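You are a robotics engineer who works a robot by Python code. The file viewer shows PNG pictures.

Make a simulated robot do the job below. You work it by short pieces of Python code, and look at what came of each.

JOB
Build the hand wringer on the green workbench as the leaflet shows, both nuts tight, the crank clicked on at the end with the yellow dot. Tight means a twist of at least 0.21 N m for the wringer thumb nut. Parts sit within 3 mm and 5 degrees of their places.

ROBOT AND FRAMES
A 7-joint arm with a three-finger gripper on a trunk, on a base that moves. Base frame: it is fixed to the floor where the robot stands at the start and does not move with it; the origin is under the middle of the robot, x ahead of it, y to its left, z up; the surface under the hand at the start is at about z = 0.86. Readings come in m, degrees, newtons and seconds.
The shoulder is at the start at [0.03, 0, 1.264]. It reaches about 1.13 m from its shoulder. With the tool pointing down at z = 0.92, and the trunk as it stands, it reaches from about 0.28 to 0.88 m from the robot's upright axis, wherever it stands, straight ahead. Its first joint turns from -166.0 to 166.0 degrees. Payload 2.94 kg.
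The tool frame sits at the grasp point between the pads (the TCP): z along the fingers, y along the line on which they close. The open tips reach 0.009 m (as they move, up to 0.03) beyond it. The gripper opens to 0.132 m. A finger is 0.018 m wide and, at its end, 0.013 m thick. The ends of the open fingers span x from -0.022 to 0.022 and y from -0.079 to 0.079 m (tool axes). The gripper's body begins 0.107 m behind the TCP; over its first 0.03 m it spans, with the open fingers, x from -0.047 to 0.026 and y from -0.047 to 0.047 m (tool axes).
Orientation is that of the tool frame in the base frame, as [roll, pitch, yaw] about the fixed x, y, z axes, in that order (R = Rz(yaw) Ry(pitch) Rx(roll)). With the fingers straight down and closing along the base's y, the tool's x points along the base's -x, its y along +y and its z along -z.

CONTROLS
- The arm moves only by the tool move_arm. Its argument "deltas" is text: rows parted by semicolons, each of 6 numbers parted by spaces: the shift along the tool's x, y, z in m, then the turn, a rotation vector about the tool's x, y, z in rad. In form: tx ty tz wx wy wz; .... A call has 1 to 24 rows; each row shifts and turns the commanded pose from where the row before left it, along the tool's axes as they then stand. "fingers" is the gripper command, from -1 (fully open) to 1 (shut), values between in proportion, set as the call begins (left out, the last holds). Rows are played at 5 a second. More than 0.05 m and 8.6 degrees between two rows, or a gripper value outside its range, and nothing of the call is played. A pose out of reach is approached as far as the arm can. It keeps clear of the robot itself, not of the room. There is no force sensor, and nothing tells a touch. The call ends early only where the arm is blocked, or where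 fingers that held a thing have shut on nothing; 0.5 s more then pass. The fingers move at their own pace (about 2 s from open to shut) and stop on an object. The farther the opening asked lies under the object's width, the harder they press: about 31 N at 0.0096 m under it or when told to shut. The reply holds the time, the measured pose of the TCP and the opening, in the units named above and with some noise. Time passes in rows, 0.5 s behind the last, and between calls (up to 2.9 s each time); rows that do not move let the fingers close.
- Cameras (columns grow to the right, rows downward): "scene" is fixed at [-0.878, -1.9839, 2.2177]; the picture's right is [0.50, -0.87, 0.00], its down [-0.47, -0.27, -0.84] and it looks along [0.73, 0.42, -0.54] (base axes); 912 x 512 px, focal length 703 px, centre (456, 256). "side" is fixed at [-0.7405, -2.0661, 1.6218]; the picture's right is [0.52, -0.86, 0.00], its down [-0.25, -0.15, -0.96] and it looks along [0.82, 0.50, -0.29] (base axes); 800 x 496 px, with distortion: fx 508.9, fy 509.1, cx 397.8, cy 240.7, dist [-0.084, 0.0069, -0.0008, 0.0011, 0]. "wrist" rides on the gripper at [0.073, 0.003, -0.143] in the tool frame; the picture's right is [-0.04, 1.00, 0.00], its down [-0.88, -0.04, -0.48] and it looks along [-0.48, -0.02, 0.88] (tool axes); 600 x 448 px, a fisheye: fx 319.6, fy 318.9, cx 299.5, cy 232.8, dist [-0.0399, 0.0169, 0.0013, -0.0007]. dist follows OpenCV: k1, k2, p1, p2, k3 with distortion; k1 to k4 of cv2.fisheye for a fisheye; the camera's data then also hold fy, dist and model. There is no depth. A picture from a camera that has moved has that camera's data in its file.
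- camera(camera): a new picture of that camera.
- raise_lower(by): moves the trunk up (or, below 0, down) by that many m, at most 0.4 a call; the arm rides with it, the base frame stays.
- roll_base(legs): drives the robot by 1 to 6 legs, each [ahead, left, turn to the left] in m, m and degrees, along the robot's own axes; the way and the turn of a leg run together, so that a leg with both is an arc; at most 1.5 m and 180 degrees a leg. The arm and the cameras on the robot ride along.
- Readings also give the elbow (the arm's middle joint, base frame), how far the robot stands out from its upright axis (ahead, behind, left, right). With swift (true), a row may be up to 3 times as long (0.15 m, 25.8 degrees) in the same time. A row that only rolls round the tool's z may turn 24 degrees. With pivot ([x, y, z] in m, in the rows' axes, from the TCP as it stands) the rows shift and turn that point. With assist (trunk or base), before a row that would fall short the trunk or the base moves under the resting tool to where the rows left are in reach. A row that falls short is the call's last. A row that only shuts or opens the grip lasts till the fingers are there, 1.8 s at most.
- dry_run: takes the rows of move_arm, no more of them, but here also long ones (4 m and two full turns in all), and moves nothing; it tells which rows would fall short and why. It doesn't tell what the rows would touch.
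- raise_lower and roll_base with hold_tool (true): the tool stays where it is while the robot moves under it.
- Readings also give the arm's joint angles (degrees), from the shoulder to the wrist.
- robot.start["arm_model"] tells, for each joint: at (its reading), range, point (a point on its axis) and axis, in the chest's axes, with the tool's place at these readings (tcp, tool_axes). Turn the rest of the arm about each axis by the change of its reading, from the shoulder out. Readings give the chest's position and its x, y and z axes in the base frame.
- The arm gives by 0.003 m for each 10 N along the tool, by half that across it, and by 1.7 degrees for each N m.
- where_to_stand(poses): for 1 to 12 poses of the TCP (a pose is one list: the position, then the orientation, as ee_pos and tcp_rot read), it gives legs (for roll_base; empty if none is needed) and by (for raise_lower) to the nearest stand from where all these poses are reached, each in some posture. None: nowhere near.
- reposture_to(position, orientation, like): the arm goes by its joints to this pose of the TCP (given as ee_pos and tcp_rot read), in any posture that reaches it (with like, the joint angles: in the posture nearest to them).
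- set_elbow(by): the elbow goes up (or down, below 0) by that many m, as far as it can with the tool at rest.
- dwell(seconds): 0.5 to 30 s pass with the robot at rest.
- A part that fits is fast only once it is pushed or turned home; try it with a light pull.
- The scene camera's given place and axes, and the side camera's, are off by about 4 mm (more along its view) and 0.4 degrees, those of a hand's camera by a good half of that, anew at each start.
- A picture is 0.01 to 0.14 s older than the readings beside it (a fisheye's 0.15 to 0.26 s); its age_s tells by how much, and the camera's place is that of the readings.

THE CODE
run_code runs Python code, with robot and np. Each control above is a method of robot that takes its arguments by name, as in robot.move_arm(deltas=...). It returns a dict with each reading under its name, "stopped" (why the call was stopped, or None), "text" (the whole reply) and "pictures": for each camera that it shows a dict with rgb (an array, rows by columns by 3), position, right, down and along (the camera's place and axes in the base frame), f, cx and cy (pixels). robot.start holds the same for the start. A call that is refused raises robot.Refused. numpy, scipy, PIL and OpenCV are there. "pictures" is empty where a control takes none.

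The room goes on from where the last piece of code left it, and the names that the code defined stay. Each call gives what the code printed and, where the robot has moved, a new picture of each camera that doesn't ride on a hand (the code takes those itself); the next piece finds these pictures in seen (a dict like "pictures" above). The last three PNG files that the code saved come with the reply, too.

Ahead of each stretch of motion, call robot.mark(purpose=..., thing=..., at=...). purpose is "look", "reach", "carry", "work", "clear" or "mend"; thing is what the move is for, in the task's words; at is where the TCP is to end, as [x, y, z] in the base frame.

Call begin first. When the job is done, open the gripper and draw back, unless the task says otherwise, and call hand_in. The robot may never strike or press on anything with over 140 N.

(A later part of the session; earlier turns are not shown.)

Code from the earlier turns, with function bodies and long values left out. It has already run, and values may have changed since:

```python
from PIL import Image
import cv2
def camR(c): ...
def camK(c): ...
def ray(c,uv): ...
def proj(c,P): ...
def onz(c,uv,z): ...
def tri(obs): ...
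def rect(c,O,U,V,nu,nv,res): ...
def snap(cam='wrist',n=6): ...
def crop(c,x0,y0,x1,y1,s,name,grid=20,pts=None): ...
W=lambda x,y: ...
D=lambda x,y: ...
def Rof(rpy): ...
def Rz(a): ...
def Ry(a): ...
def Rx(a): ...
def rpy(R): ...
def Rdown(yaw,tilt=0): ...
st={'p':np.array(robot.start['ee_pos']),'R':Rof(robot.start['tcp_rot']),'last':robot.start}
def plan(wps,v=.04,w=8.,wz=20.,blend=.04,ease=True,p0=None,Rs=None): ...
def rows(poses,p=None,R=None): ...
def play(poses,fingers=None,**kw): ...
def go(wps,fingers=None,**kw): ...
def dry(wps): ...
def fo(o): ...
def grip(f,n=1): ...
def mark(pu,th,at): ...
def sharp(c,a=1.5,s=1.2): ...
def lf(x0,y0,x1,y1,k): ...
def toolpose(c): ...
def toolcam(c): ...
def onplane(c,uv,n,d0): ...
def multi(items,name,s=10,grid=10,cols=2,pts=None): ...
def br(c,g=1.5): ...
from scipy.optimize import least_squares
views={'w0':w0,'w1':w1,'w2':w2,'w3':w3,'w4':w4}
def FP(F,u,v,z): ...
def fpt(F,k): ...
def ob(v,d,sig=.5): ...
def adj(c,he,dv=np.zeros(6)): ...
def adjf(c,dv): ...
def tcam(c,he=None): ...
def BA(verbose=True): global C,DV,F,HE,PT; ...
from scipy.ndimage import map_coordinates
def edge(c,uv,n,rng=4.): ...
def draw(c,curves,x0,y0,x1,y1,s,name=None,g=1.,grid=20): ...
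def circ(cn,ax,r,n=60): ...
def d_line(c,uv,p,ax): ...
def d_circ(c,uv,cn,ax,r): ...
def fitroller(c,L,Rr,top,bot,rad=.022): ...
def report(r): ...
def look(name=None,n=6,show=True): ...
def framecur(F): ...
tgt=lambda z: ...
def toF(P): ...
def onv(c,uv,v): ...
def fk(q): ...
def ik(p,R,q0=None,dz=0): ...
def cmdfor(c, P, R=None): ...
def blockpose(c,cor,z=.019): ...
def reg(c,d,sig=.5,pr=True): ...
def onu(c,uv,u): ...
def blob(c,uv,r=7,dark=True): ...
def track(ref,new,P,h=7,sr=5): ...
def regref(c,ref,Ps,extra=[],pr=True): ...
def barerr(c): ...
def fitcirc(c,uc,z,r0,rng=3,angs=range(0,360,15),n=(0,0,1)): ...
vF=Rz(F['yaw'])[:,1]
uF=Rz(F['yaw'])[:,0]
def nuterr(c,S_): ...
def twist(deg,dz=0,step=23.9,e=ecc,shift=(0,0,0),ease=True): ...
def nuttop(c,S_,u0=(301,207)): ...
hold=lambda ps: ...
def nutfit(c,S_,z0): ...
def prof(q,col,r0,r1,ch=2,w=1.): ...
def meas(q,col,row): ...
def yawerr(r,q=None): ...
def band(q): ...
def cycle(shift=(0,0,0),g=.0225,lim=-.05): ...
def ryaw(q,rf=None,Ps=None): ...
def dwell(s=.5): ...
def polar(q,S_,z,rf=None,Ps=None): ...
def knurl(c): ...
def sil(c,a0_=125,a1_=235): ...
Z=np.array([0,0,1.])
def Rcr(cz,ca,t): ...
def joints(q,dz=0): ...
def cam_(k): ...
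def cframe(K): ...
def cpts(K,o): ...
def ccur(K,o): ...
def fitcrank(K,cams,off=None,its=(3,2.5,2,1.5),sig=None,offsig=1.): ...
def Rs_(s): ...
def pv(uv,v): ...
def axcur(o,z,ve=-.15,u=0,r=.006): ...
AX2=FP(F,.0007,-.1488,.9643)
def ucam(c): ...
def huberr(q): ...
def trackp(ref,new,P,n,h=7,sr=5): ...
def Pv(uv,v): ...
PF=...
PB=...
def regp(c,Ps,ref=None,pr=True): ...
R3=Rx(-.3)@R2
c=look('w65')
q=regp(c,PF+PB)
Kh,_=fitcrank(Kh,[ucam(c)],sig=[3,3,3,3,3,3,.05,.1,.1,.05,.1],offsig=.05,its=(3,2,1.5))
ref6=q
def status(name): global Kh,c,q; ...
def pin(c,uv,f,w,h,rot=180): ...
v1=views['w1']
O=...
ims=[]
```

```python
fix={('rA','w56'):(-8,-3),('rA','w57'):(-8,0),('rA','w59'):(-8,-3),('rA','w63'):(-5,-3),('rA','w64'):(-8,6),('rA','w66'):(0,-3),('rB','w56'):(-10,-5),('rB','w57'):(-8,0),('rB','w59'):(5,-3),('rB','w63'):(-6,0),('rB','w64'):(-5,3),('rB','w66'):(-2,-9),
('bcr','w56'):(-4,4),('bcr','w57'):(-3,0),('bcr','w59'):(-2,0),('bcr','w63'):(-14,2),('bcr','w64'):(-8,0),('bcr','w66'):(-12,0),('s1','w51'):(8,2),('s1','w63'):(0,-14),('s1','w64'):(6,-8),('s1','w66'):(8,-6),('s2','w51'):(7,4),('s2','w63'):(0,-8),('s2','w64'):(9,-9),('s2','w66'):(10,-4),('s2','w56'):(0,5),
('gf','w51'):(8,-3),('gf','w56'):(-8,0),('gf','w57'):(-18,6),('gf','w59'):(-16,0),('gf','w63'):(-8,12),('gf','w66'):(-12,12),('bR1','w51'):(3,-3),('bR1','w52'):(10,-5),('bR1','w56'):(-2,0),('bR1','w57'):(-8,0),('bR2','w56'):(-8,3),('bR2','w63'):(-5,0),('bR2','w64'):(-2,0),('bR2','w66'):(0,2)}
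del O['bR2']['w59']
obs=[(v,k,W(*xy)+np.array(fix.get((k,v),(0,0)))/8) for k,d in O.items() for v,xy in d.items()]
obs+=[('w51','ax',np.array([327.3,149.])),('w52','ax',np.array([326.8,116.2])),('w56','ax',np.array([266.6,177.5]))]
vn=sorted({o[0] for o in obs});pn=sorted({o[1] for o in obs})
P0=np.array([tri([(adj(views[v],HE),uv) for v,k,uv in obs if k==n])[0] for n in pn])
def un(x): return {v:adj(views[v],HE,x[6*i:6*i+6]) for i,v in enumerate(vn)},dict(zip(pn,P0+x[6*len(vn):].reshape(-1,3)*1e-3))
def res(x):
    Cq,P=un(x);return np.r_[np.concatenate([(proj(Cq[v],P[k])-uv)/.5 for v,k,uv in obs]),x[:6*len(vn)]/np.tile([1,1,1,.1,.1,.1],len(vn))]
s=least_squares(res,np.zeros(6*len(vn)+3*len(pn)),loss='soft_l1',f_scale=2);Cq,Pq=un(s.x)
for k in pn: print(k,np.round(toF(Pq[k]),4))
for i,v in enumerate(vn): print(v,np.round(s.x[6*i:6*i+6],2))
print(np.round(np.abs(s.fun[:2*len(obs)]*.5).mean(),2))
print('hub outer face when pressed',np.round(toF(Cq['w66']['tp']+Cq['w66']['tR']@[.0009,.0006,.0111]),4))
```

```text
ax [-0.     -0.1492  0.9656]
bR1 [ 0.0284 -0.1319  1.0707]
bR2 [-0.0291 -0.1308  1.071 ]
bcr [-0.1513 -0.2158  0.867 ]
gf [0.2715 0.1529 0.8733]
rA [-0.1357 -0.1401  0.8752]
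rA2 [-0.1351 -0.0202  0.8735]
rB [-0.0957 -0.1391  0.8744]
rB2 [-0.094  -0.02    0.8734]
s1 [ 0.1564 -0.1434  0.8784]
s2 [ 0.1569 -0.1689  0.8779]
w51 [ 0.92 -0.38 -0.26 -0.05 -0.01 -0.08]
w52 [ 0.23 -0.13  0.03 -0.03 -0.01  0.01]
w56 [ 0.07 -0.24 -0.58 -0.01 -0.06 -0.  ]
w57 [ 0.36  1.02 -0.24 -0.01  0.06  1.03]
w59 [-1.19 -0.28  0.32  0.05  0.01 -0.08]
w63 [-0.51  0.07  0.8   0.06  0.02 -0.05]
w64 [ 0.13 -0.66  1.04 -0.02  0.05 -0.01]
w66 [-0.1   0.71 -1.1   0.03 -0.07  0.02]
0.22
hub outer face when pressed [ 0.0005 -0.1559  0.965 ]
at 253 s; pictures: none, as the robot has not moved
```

```python
pback=st['p'].copy()
p=pback-vF*.019
mark('mend','crank',p)
r=go([(p,R3)],v=.007);status('w69')
hq2=np.array([-Kh[0]*1e-3-.0005,Kh[1]*1e-3,.0324-.0025])
print(np.round((toF(q['tp']+q['tR']@hq2)-toF(AX2))*1e3,2))
crop(br(c,1.4),270,130,335,240,9,'z.png',5)
```

```text
t 254.2 pos [0.526, -0.1717, 0.9637] rot [102.2, -89.8, 163.2] open 0.0248 | err mm [-1.  -3.9 -2. ] deg [ 0.2 -0.2  0. ] | q [42.9, 66.2, 20.4, 68.9, 54.3, 104.7, 19.2] | stopped None
cam-cmd mm [-2.7 -3.5 -0.4] deg [ 0.31 -0.11  0.02]
board-only real-cmd [-0.7 -2.6 -1.5]
socket mouth - axle end (u,v,z) mm [ 0.41 -9.87  0.25] axis deg (u,z) [-0.18 -0.14]
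socket mouth - axle end (u,v,z) mm [ 0.3  -9.91  0.31] axis deg (u,z) [-0.16 -0.15]
frame px [[0.0, 0.0], [0.2, -0.2], [0.2, 0.0], [0.5, 0.0], [0.2, 0.2], [0.2, 0.5], [0.0, -0.2]]
[-0.1  0.8 -8.6  0.1 -0.3 -0.1 13.1 19.1 64.8 11.  51.1] [[0.0, 0.0]] rms 0.19588045679634025
[  0.37 -12.41  -0.49]
at 254 s; pictures: scene, side, w.png, z.png
```

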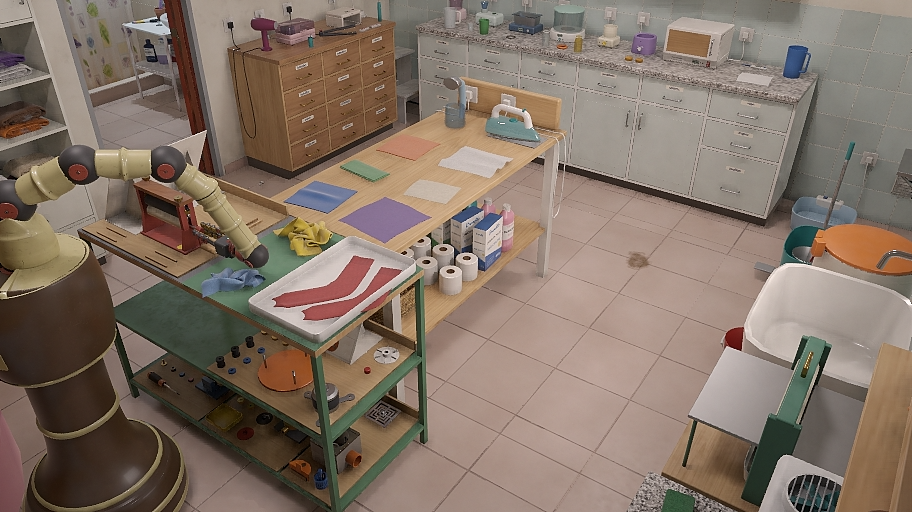

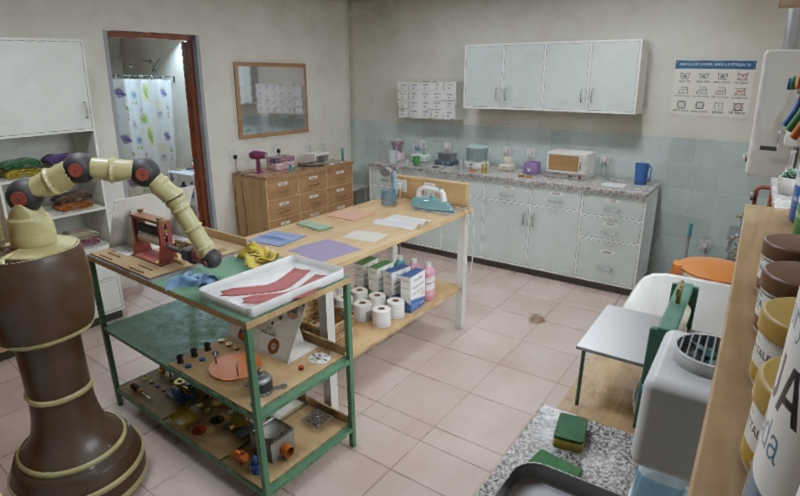

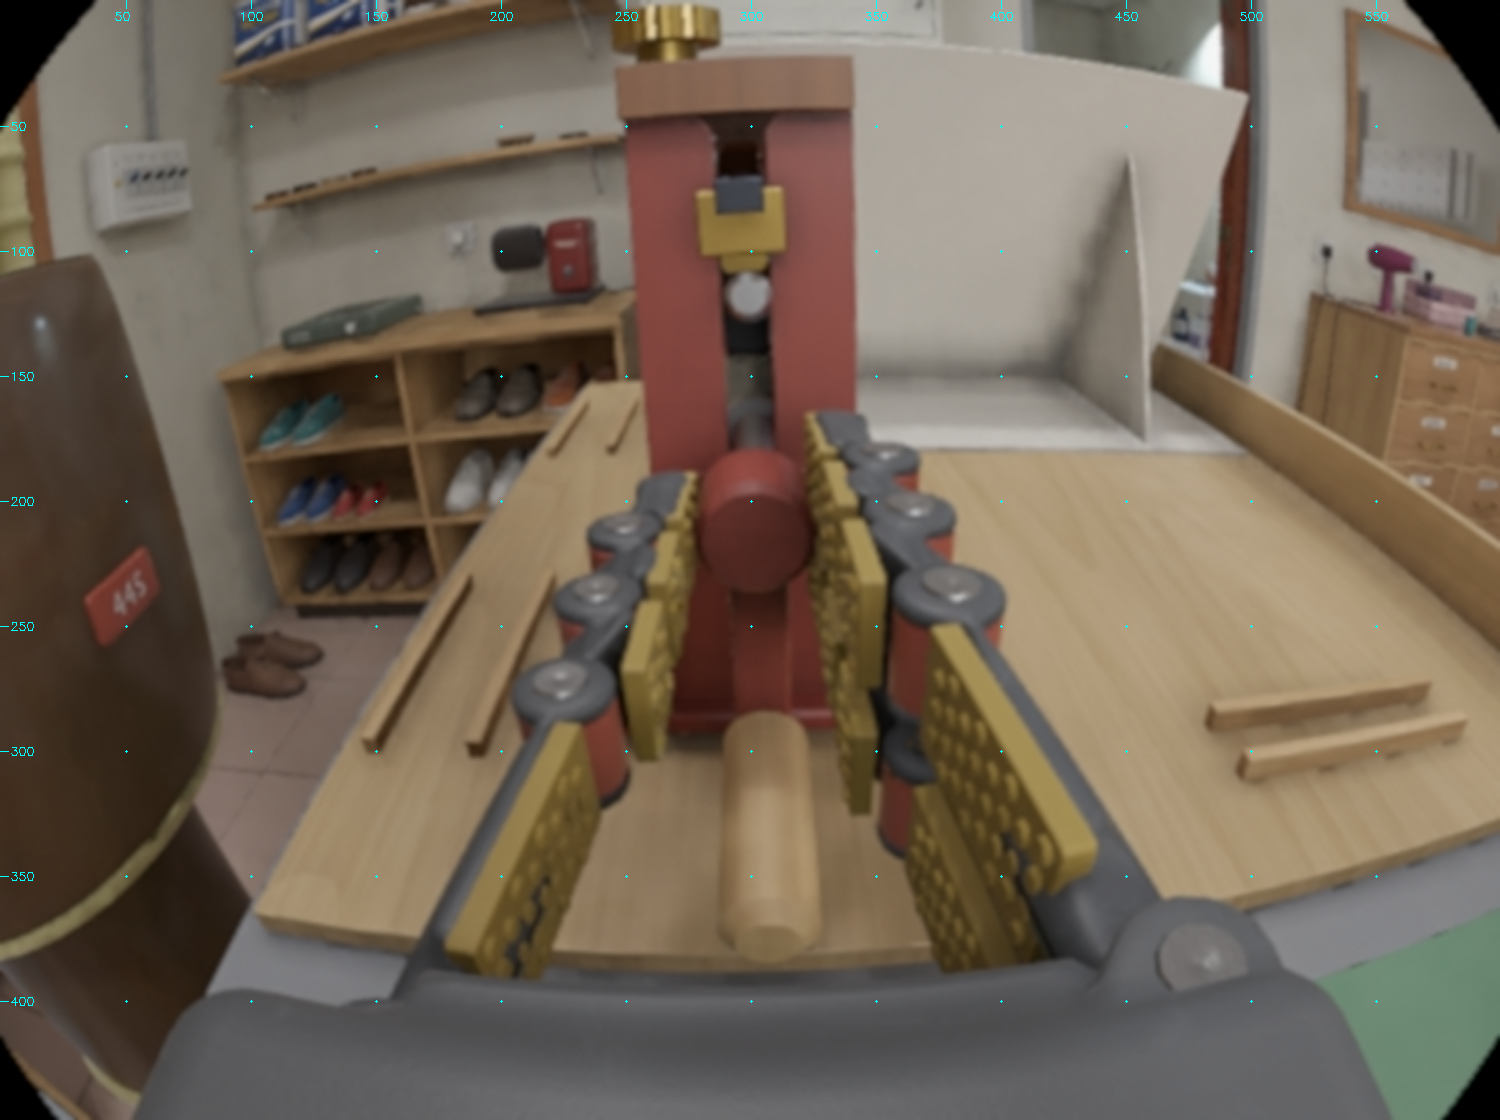

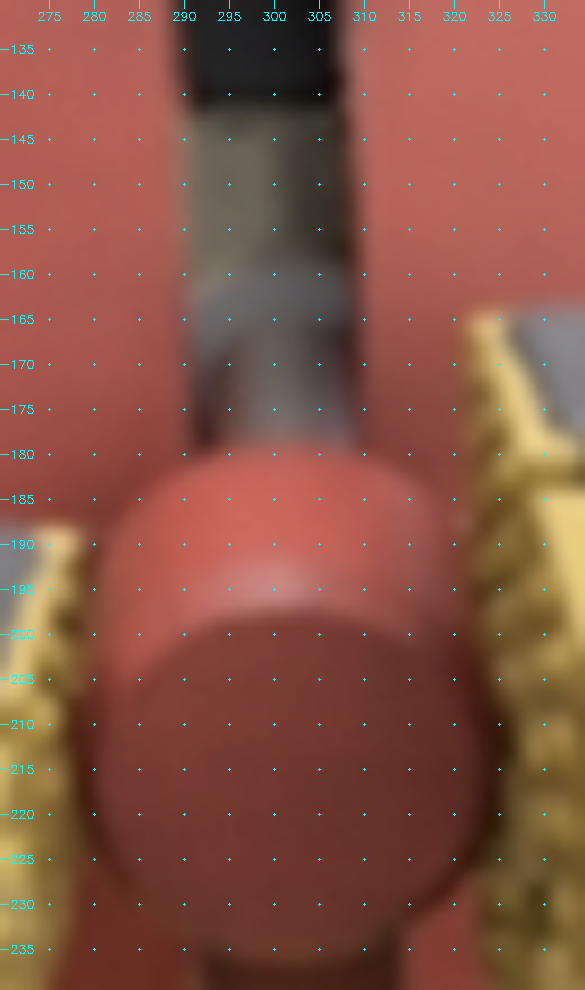

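```python
p1=st['p']-uF*.0004+[0,0,.0003]
p=p1+vF*.0355
mark('work','crank',p1+vF*.0245)
r=go([(p1+vF*.006,R3,.005),(p,R3,.004)]);status('w70')
print('hub outer v',toF(q['tp']+q['tR']@[-Kh[0]*1e-3,Kh[1]*1e-3,-Kh[2]*1e-3]))
```

```text
t 256.3 pos [0.5272, -0.1429, 0.9639] rot [135.6, -89.5, 129.8] open 0.0248 | err mm [ -2.2 -10.5  -2.1] deg [-0.1 -0.3  0. ] | q [40.6, 64.0, 21.9, 71.8, 55.8, 102.4, 17.8] | stopped None
cam-cmd mm [ -1.4 -12.3  -0.5] deg [-0.02 -0.21  0.13]
board-only real-cmd [ -1.6 -13.2  -1.3]
socket mouth - axle end (u,v,z) mm [-0.06 15.07  0.55] axis deg (u,z) [-0.29 -0.37]
socket mouth - axle end (u,v,z) mm [ 0.2  15.07  0.53] axis deg (u,z) [-0.33 -0.37]
frame px [[-0.8, 0.0], [-0.5, -0.2], [-0.2, -0.2], [-1.0, -0.2], [-0.5, 1.0], [-0.5, -0.2], [-0.8, 0.2]]
[ 0.1  0.9 -8.3  0.1  0.8  0.2 13.1 19.1 64.8 11.  51.1] [[-0.0, 0.0]] rms 0.1898266961189702
hub outer v [ 0.0012 -0.1578  0.9645]
at 256 s; pictures: scene, side, w.png
```

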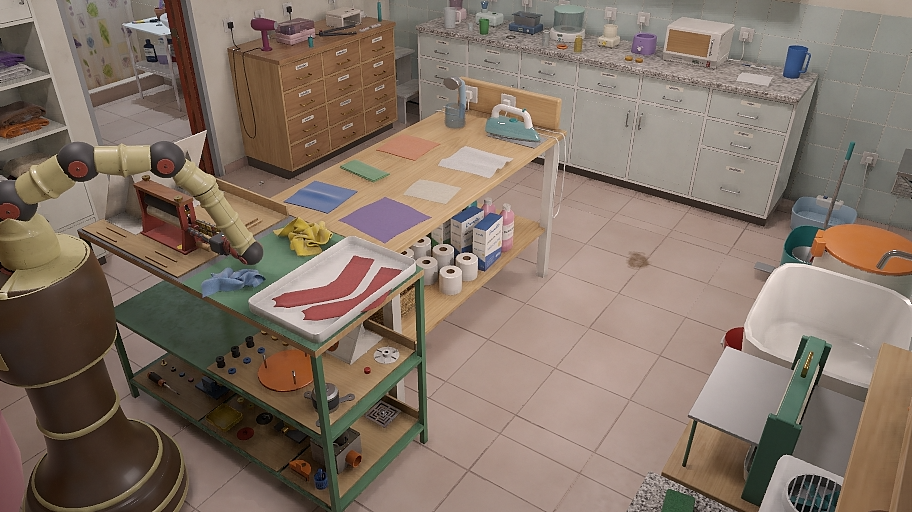

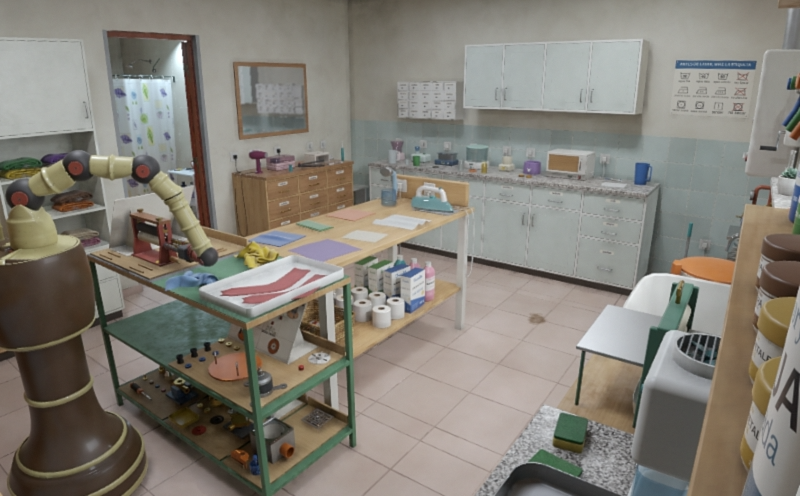

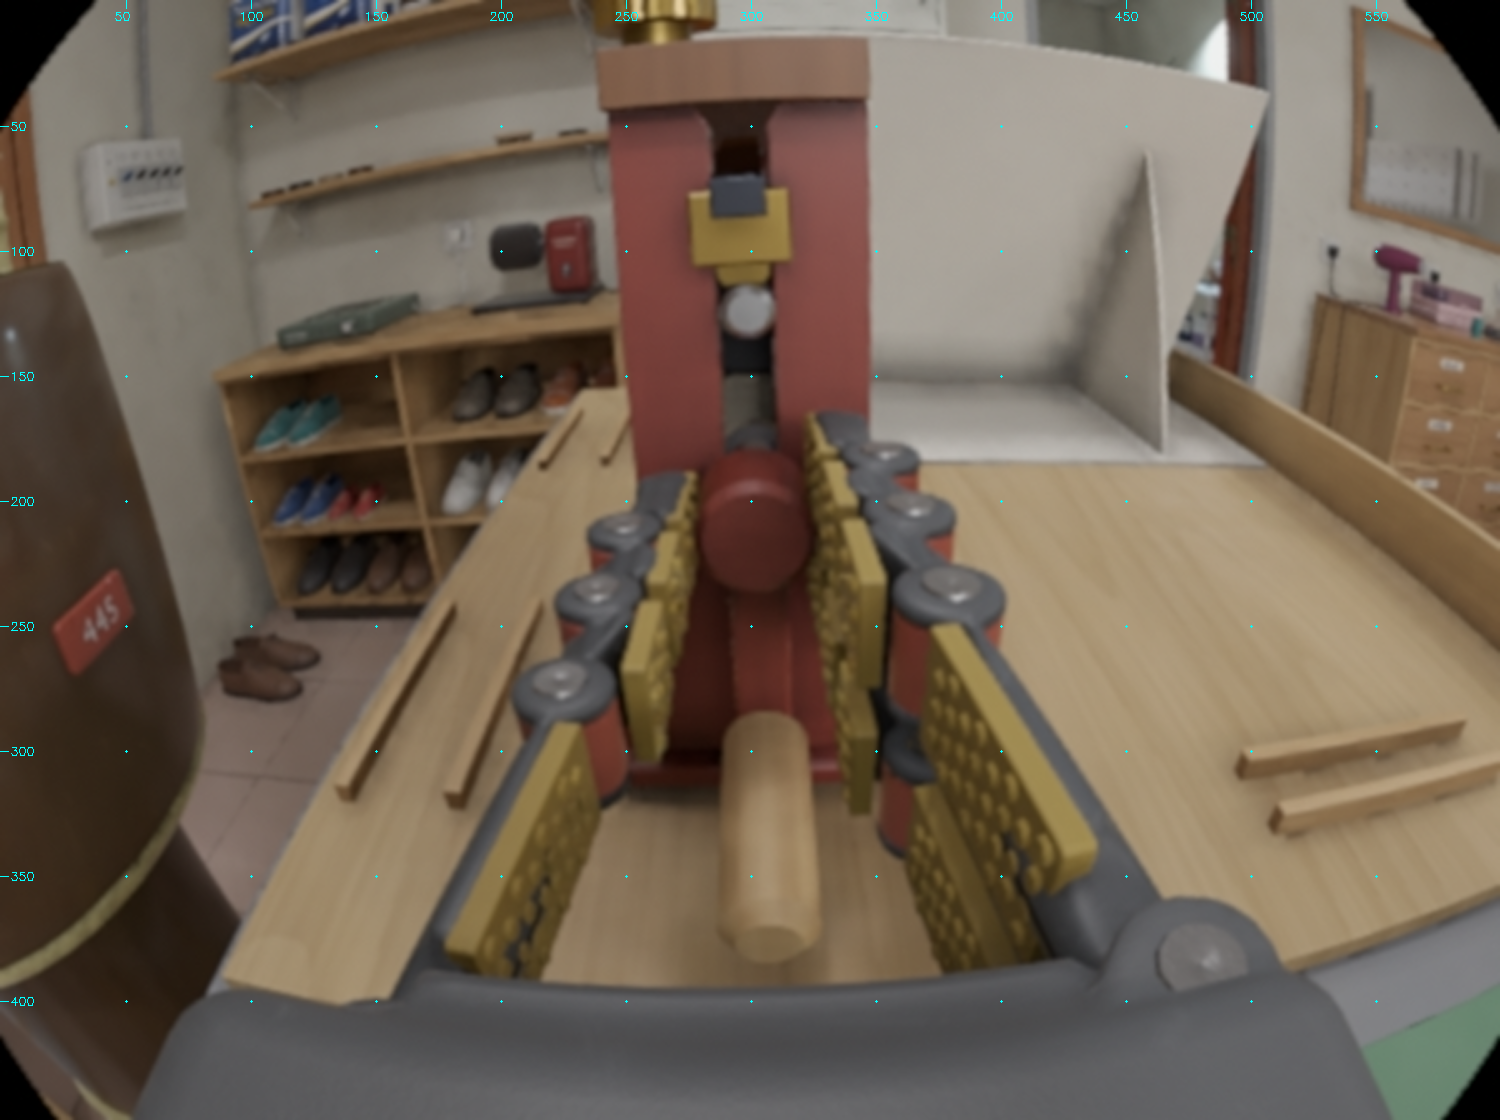

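```python
p=st['p']-vF*.0122
mark('work','crank',p)
r=go([(p,R3)],v=.003);dwell(.5);status('w71')
print('hub outer v',toF(q['tp']+q['tR']@[-Kh[0]*1e-3,Kh[1]*1e-3,-Kh[2]*1e-3]));print(st['last']['chest position'],st['last']['chest axes'])
```

```text
t 258.0 pos [0.5267, -0.1439, 0.9627] rot [164.3, -89.7, 100.9] open 0.0248 | err mm [-1.7  0.7 -3.3] deg [ 0.  -0.1 -0.2] | q [41.2, 64.2, 21.9, 71.7, 55.6, 102.7, 17.9] | stopped None
t 258.5 pos [0.5265, -0.1442, 0.9627] rot [-171.6, -89.7, 76.8] open 0.0248 | err mm [-1.9  0.4 -3.3] deg [ 0.   0.1 -0.2] | q [41.2, 64.2, 21.8, 71.6, 55.6, 102.7, 18.0] | stopped None
cam-cmd mm [-1.3  0.5 -0.5] deg [-0.07  0.11  0.  ]
board-only real-cmd [-1.4 -1.2 -1.3]
socket mouth - axle end (u,v,z) mm [-0.8  14.79  0.57] axis deg (u,z) [-0.14 -0.42]
socket mouth - axle end (u,v,z) mm [-0.78 14.77  0.52] axis deg (u,z) [-0.14 -0.4 ]
frame px [[-1.8, 0.0], [0.0, -0.8], [-0.2, 0.0], [-0.8, -0.8], [0.0, 1.0], [0.5, 0.0], [0.5, 0.0]]
[ 0.   0.9 -8.4  0.1  0.7  0.2 13.1 19.1 64.8 11.  51.1] [[-0.0, -0.0]] rms 0.21379855878935464
hub outer v [ 0.0002 -0.158   0.9646]
[0.0073, -0.0028, 1.2638] [[1.0, 0.0001, -0.0056], [0.0, 1.0, 0.0015], [0.0056, -0.0015, 1.0]]
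at 258 s; pictures: scene, side, w.png
```

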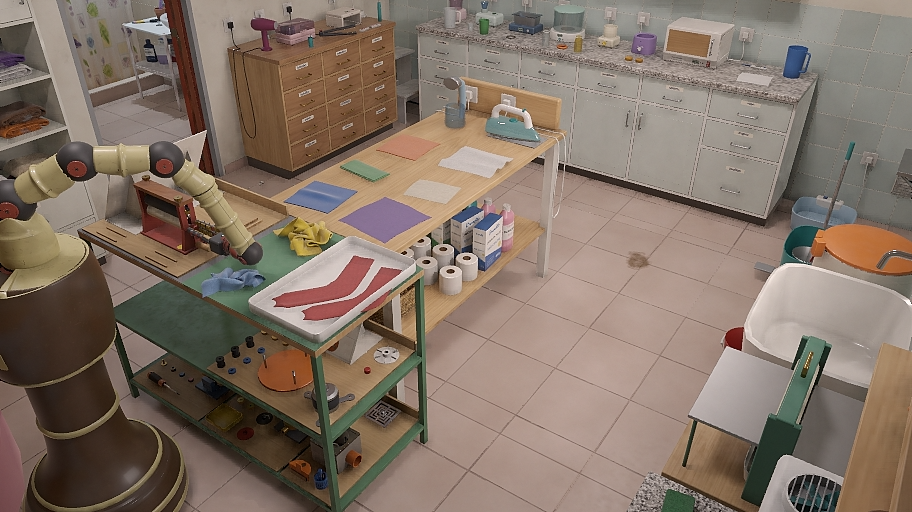

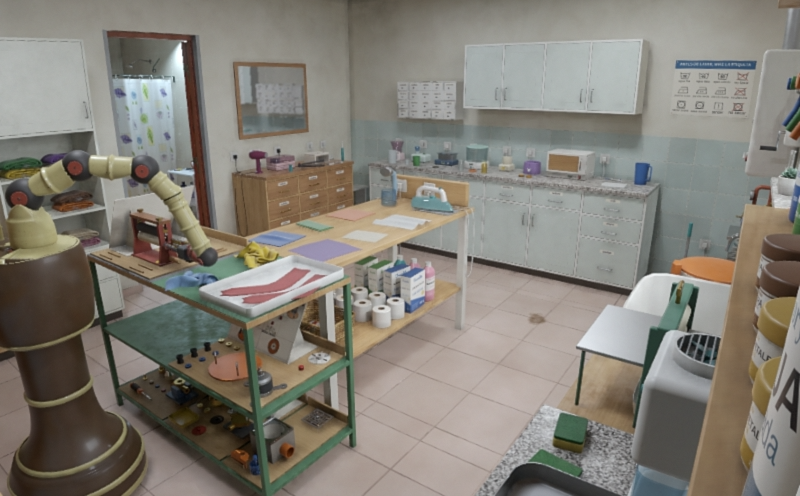

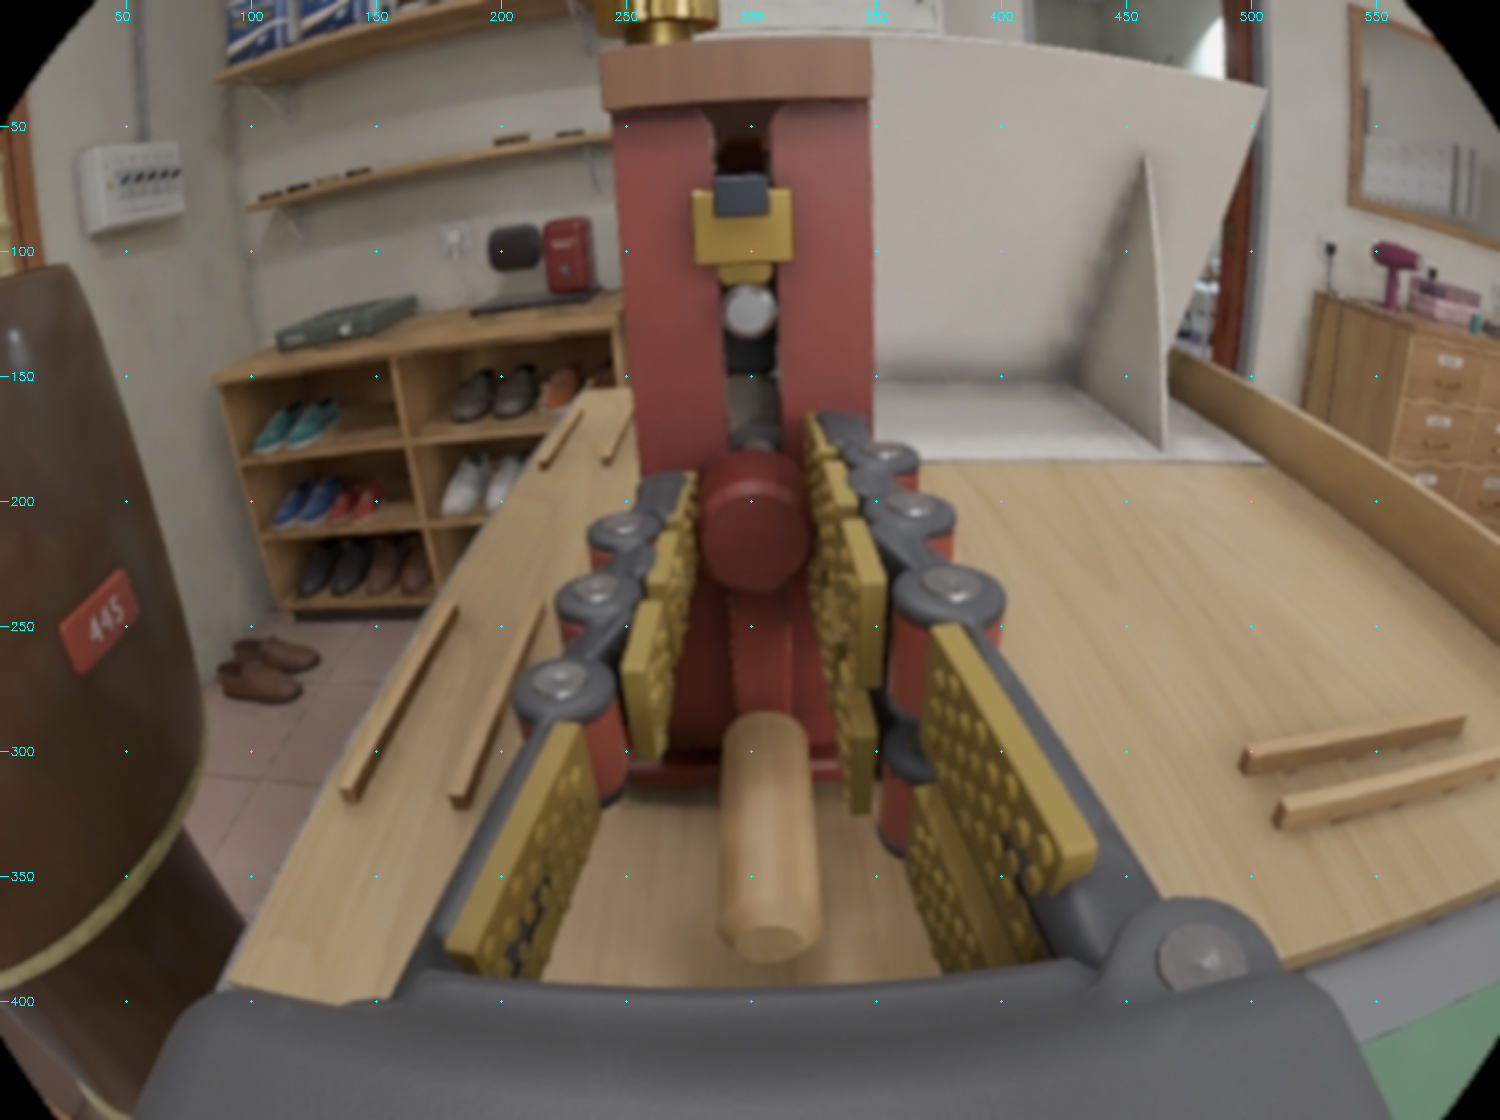

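```python
p=st['p']-vF*.0013
mark('work','crank',p)
r=go([(p,R3)],v=.002);dwell(.5);status('w72')
print('hub outer v',toF(q['tp']+q['tR']@[-Kh[0]*1e-3,Kh[1]*1e-3,-Kh[2]*1e-3]));print(st['last']['chest position'],st['last']['chest axes'])
```

```text
t 259.2 pos [0.5262, -0.1484, 0.965] rot [172.7, -89.8, 92.5] open 0.0248 | err mm [-2.1 -2.5 -1. ] deg [ 0.1 -0.  -0.2] | q [41.4, 64.4, 21.7, 71.3, 55.5, 102.9, 18.1] | stopped None
t 259.7 pos [0.5262, -0.1483, 0.964] rot [172.2, -89.7, 93.0] open 0.0248 | err mm [-2.1 -2.4 -2. ] deg [ 0.  -0.  -0.2] | q [41.4, 64.4, 21.7, 71.3, 55.5, 102.9, 18.1] | stopped None
cam-cmd mm [-0.6 -3.6 -1. ] deg [ 0.07 -0.06 -0.13]
board-only real-cmd [-1.8 -4.1 -1.2]
socket mouth - axle end (u,v,z) mm [-0.89 10.56  0.76] axis deg (u,z) [-0.11 -0.28]
socket mouth - axle end (u,v,z) mm [-0.84 10.66  0.76] axis deg (u,z) [-0.11 -0.3 ]
frame px [[-1.8, 0.3], [0.2, 0.0], [-0.2, 0.2], [-0.8, -0.2], [0.0, 0.2], [0.0, -0.8], [-0.2, -0.2]]
[ 0.1  0.8 -8.5  0.1  0.5  0.1 13.1 19.1 64.8 11.  51.1] [[-0.0, -0.0]] rms 0.1906139337088232
hub outer v [ 0.     -0.162   0.9647]
[0.0064, -0.0032, 1.2635] [[1.0, 0.0, -0.0051], [0.0, 1.0, 0.0026], [0.0051, -0.0026, 1.0]]
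at 260 s; pictures: scene, side, w.png
```

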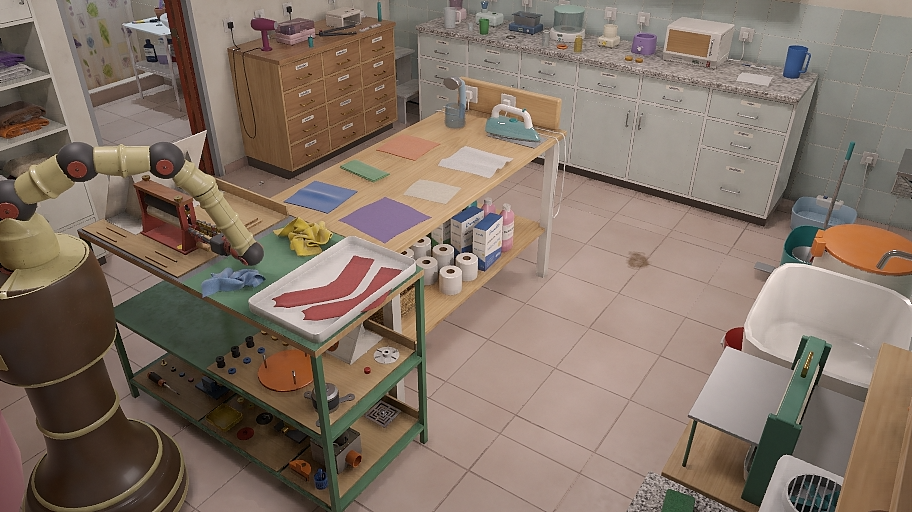

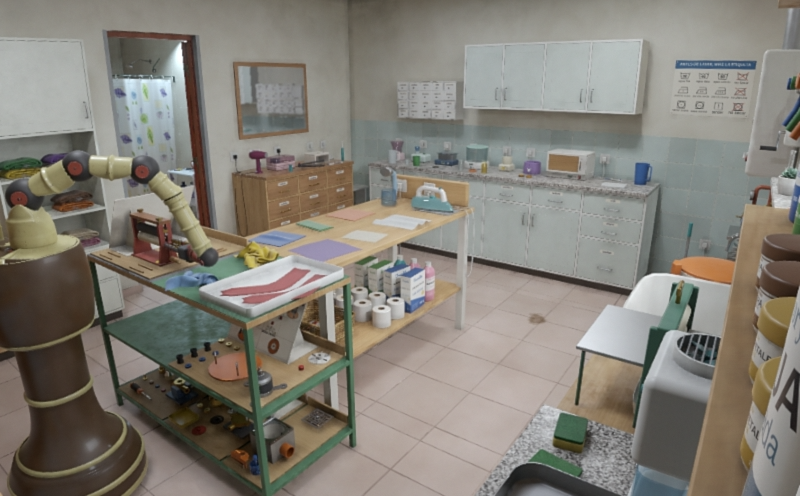

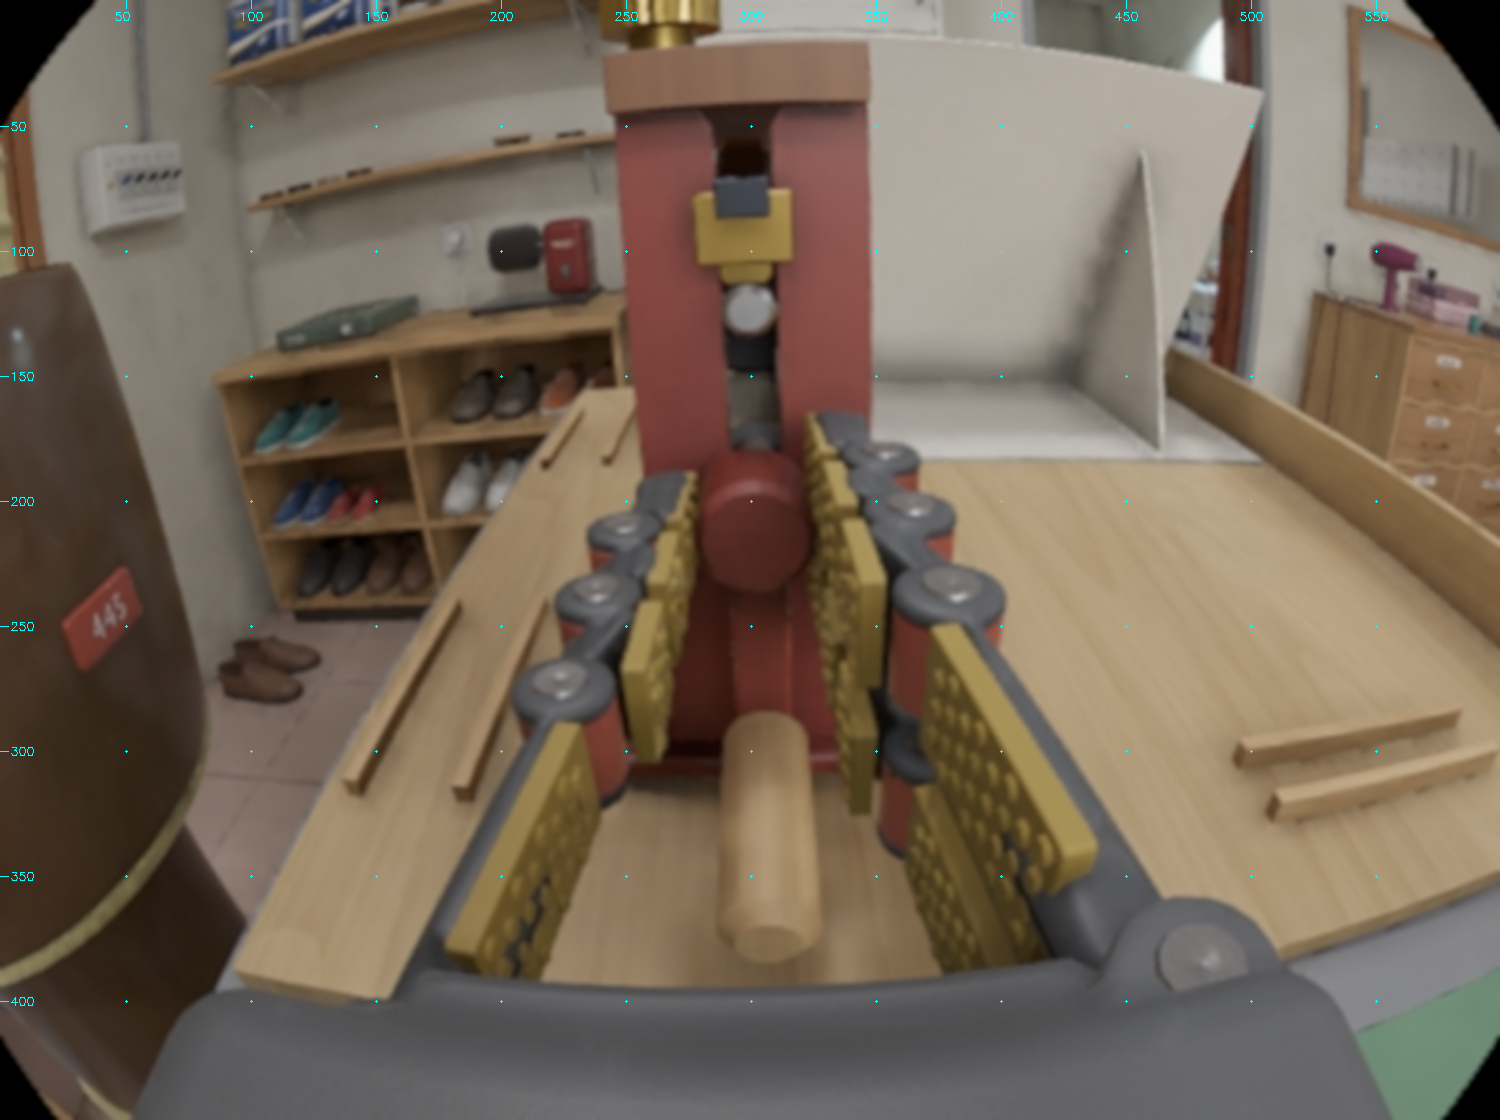

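```python
qs={}
for k in ('w63','w64','w65','w66','w67','w68','w69','w70','w71','w72'):
    qq=regp(views[k],PF+PB,ref6,pr=False);qs[k]=qq;o=[]
    for u in (-.001,.0005,.002):
        zz=np.arange(.970,.9765,.0001);uv=proj(qq,np.array([FP(F,u,-.104,z) for z in zz]));im=qq['rgb'].astype(float)
        o.append(map_coordinates((im[...,2]-im[...,0])/(im.sum(2)+1),uv.T[::-1],order=1))
    o=np.mean(o,0);t=(o[:8].mean()+o[-8:].mean())/2;i=np.argmax(o<t)
    print(k,'collar top z at v=-.104: %.4f'%zz[i],'tcp',np.round(toF(qq['tp']),4))
multi([(br(views[k],1.6),280,135,325,195) for k in ('w70','w71','w72')],'z.png',10,5,cols=3)
```

```text
w63 collar top z at v=-.104: 0.9730 tcp [-0.0007 -0.2329  0.9685]
w64 collar top z at v=-.104: 0.9725 tcp [ 0.0006 -0.1873  0.9645]
w65 collar top z at v=-.104: 0.9724 tcp [-0.0002 -0.1736  0.9636]
w66 collar top z at v=-.104: 0.9724 tcp [ 0.0004 -0.169   0.9636]
w67 collar top z at v=-.104: 0.9720 tcp [ 0.0006 -0.1668  0.9645]
w68 collar top z at v=-.104: 0.9724 tcp [ 0.0007 -0.1742  0.9647]
w69 collar top z at v=-.104: 0.9728 tcp [ 0.0004 -0.1911  0.9643]
w70 collar top z at v=-.104: 0.9723 tcp [ 0.0004 -0.1661  0.9646]
w71 collar top z at v=-.104: 0.9721 tcp [-0.0007 -0.1664  0.9647]
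w72 collar top z at v=-.104: 0.9719 tcp [-0.0008 -0.1705  0.9648]
at 260 s; pictures: z.png
```

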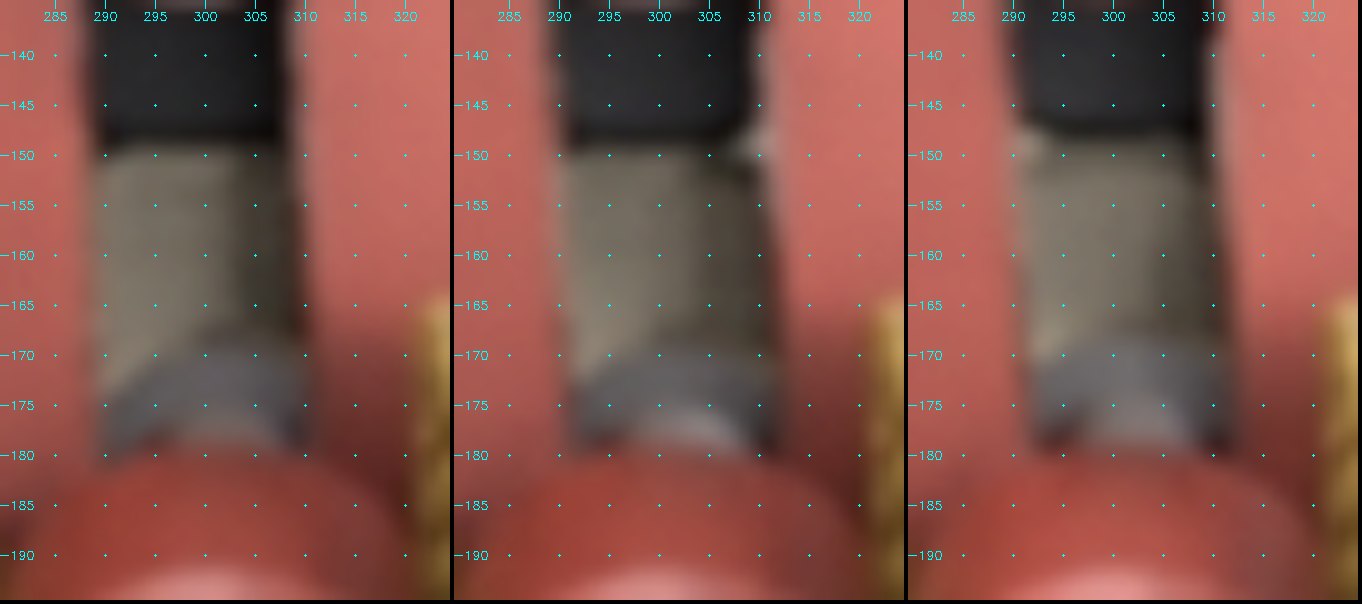

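```python
mark('mend','crank',p1)
r=go([(p1,R3)],v=.007)
c=look('w73',show=False);q=regp(c,PF+PB,ref6,pr=False);e=(toF(q['tp']+q['tR']@hq2)-toF(AX2));print(np.round(e*1e3,2))
p1=p1-uF*np.clip(e[0],-.001,.001)*.7-Z*np.clip(e[2]+.0002,-.001,.001)*.7
mark('work','crank',p1+vF*.025)
r=go([(p1+vF*.006,R3,.005),(p1+vF*.035,R3,.004)]);status('w74')
print('hub outer v',toF(q['tp']+q['tR']@[-Kh[0]*1e-3,Kh[1]*1e-3,-Kh[2]*1e-3]));print(st['last']['chest position'],st['last']['chest axes'])
```

```text
t 261.0 pos [0.5261, -0.1706, 0.9655] rot [164.7, -89.8, 100.5] open 0.0248 | err mm [-0.5 -2.8 -0.5] deg [ 0.1 -0.  -0.2] | q [42.9, 65.8, 20.6, 69.1, 54.4, 104.5, 19.4] | stopped None
cam-cmd mm [-0.5 -3.1  0.4] deg [ 0.18 -0.12 -0.15]
[  0.01 -11.99   0.13]
t 263.3 pos [0.5281, -0.1435, 0.9642] rot [172.2, -89.6, 93.2] open 0.0248 | err mm [ -1.3 -10.6  -1.6] deg [-0.1 -0.   0. ] | q [40.6, 63.8, 22.1, 71.8, 55.8, 102.3, 17.9] | stopped None
cam-cmd mm [ -2.  -11.8  -0.7] deg [-0.21  0.01  0.12]
board-only real-cmd [ -1.8 -12.6  -1.1]
socket mouth - axle end (u,v,z) mm [-0.34 15.14  0.5 ] axis deg (u,z) [-0.27 -0.42]
socket mouth - axle end (u,v,z) mm [-0.41 15.1   0.51] axis deg (u,z) [-0.25 -0.41]
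frame px [[-0.5, 0.0], [0.8, -0.2], [0.5, 0.0], [0.5, -0.2], [0.8, 0.5], [-0.2, 0.0], [-0.5, 0.2]]
[ 0.   0.9 -8.4  0.   0.6  0.1 13.1 19.1 64.8 11.  51.1] [[-0.0, -0.0]] rms 0.1684841059675037
hub outer v [ 0.0006 -0.1577  0.9645]
[0.0064, -0.0073, 1.2631] [[1.0, -0.0007, -0.0045], [0.0008, 1.0, 0.0059], [0.0045, -0.0059, 1.0]]
at 263 s; pictures: scene, side, w.png
```

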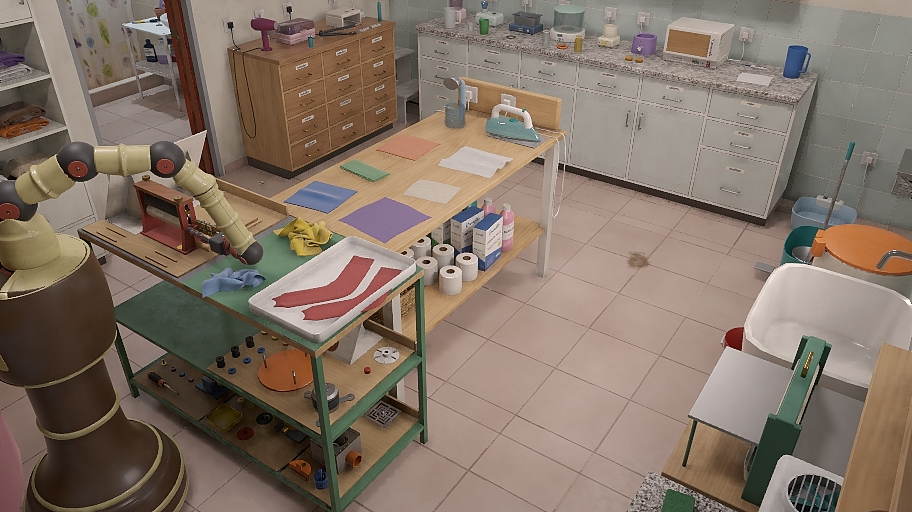

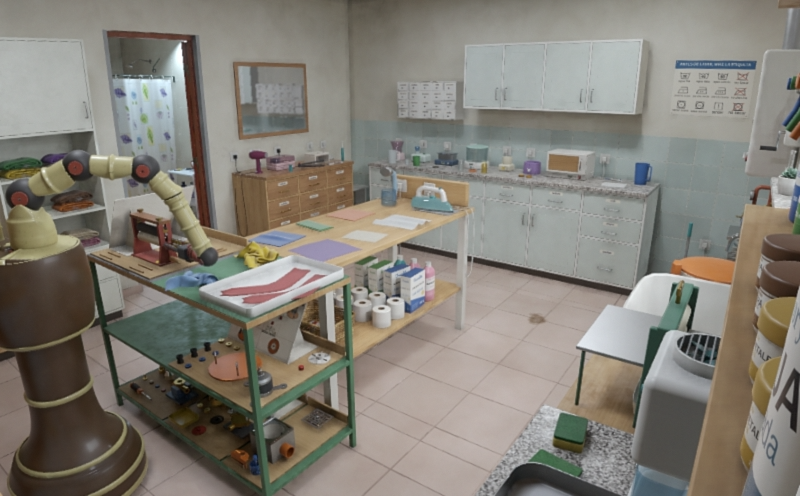

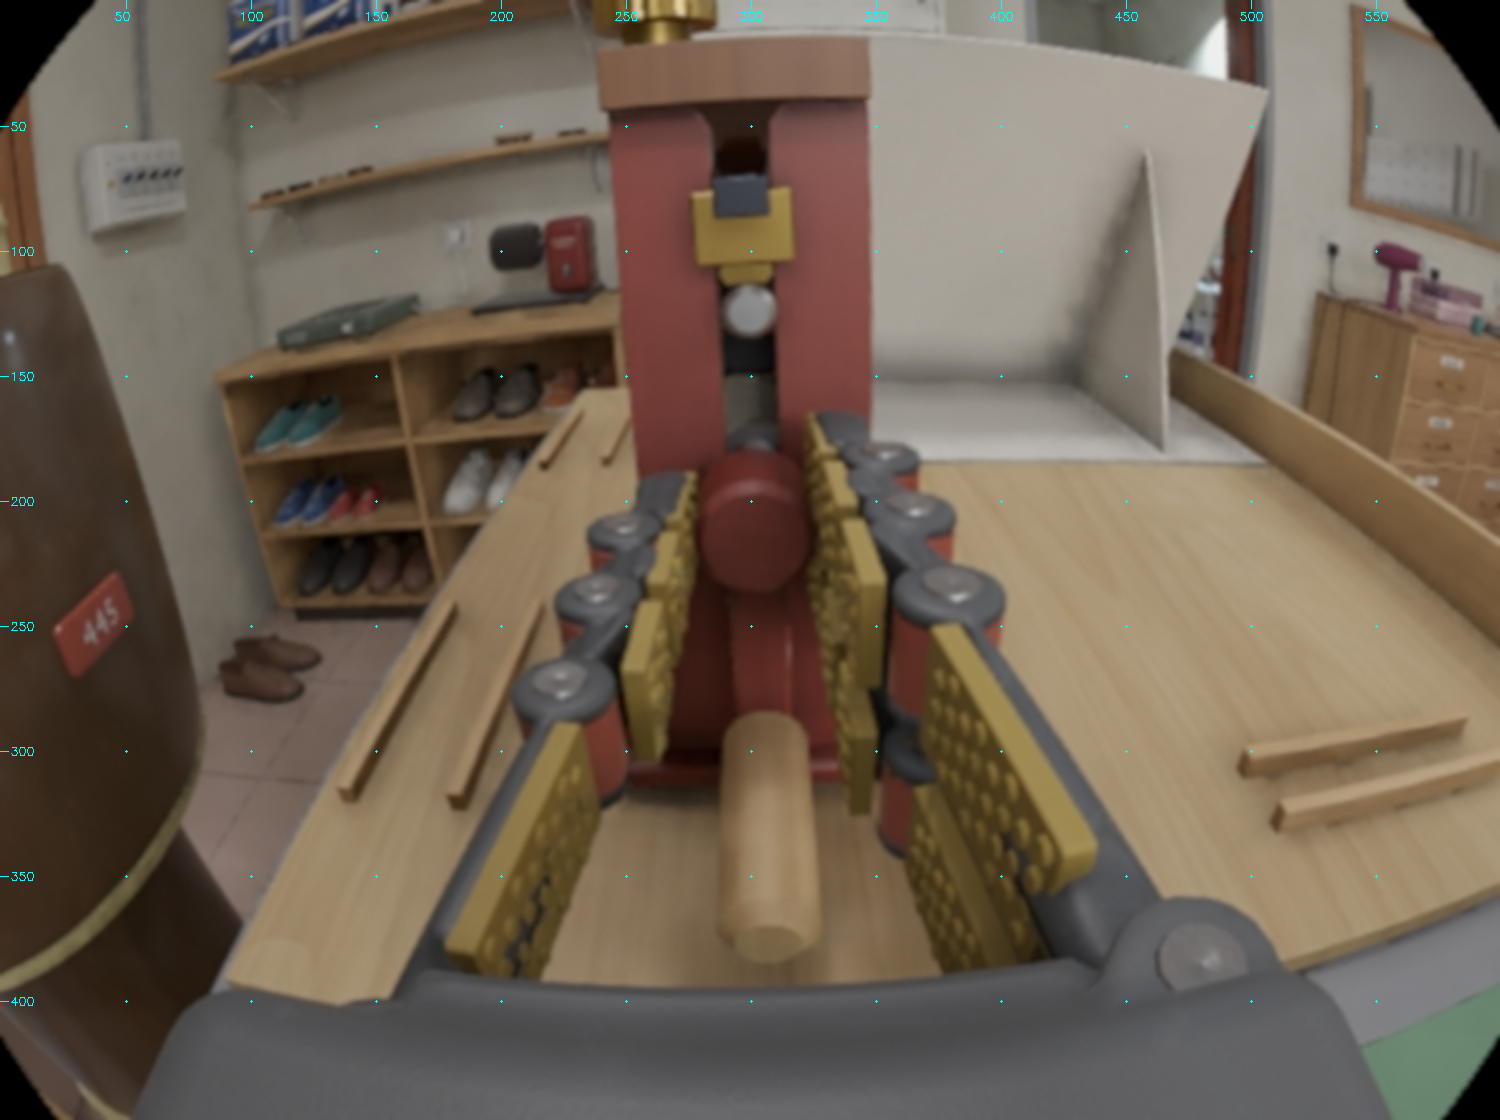

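```python
p=st['p']-vF*.0107
mark('work','crank',p)
r=go([(p,R3)],v=.003);dwell(.5);status('w75')
print('hub outer v',toF(q['tp']+q['tR']@[-Kh[0]*1e-3,Kh[1]*1e-3,-Kh[2]*1e-3]));print(st['last']['chest position'],st['last']['chest axes'])
```

```text
t 264.8 pos [0.5283, -0.1435, 0.9642] rot [167.8, -89.6, 97.6] open 0.0248 | err mm [-0.2  0.1 -1.6] deg [-0.1 -0.1  0. ] | q [41.0, 64.1, 21.9, 71.4, 55.6, 102.6, 18.0] | stopped None
t 265.3 pos [0.5282, -0.1435, 0.9642] rot [170.9, -89.6, 94.6] open 0.0248 | err mm [-0.3  0.1 -1.6] deg [-0.1 -0.   0.1] | q [41.0, 64.1, 21.9, 71.4, 55.6, 102.7, 18.0] | stopped None
cam-cmd mm [-1.2 -1.2 -0.7] deg [-0.21  0.    0.1 ]
board-only real-cmd [-0.7 -2.  -1.2]
socket mouth - axle end (u,v,z) mm [-0.13 15.07  0.44] axis deg (u,z) [-0.27 -0.49]
socket mouth - axle end (u,v,z) mm [-0.18 15.08  0.45] axis deg (u,z) [-0.26 -0.49]
frame px [[-0.5, 0.3], [0.8, 0.0], [0.2, -0.2], [0.2, -0.2], [0.5, 0.2], [0.0, -0.2], [-0.5, 0.2]]
[ 0.1  0.9 -8.4  0.   0.7  0.1 13.1 19.1 64.8 11.  51.1] [[-0.0, 0.0]] rms 0.18008070847065688
hub outer v [ 0.0008 -0.1577  0.9645]
[0.0065, -0.0026, 1.2629] [[1.0, 0.0001, -0.0054], [-0.0001, 1.0, 0.0021], [0.0054, -0.0021, 1.0]]
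at 265 s; pictures: scene, side, w.png
```

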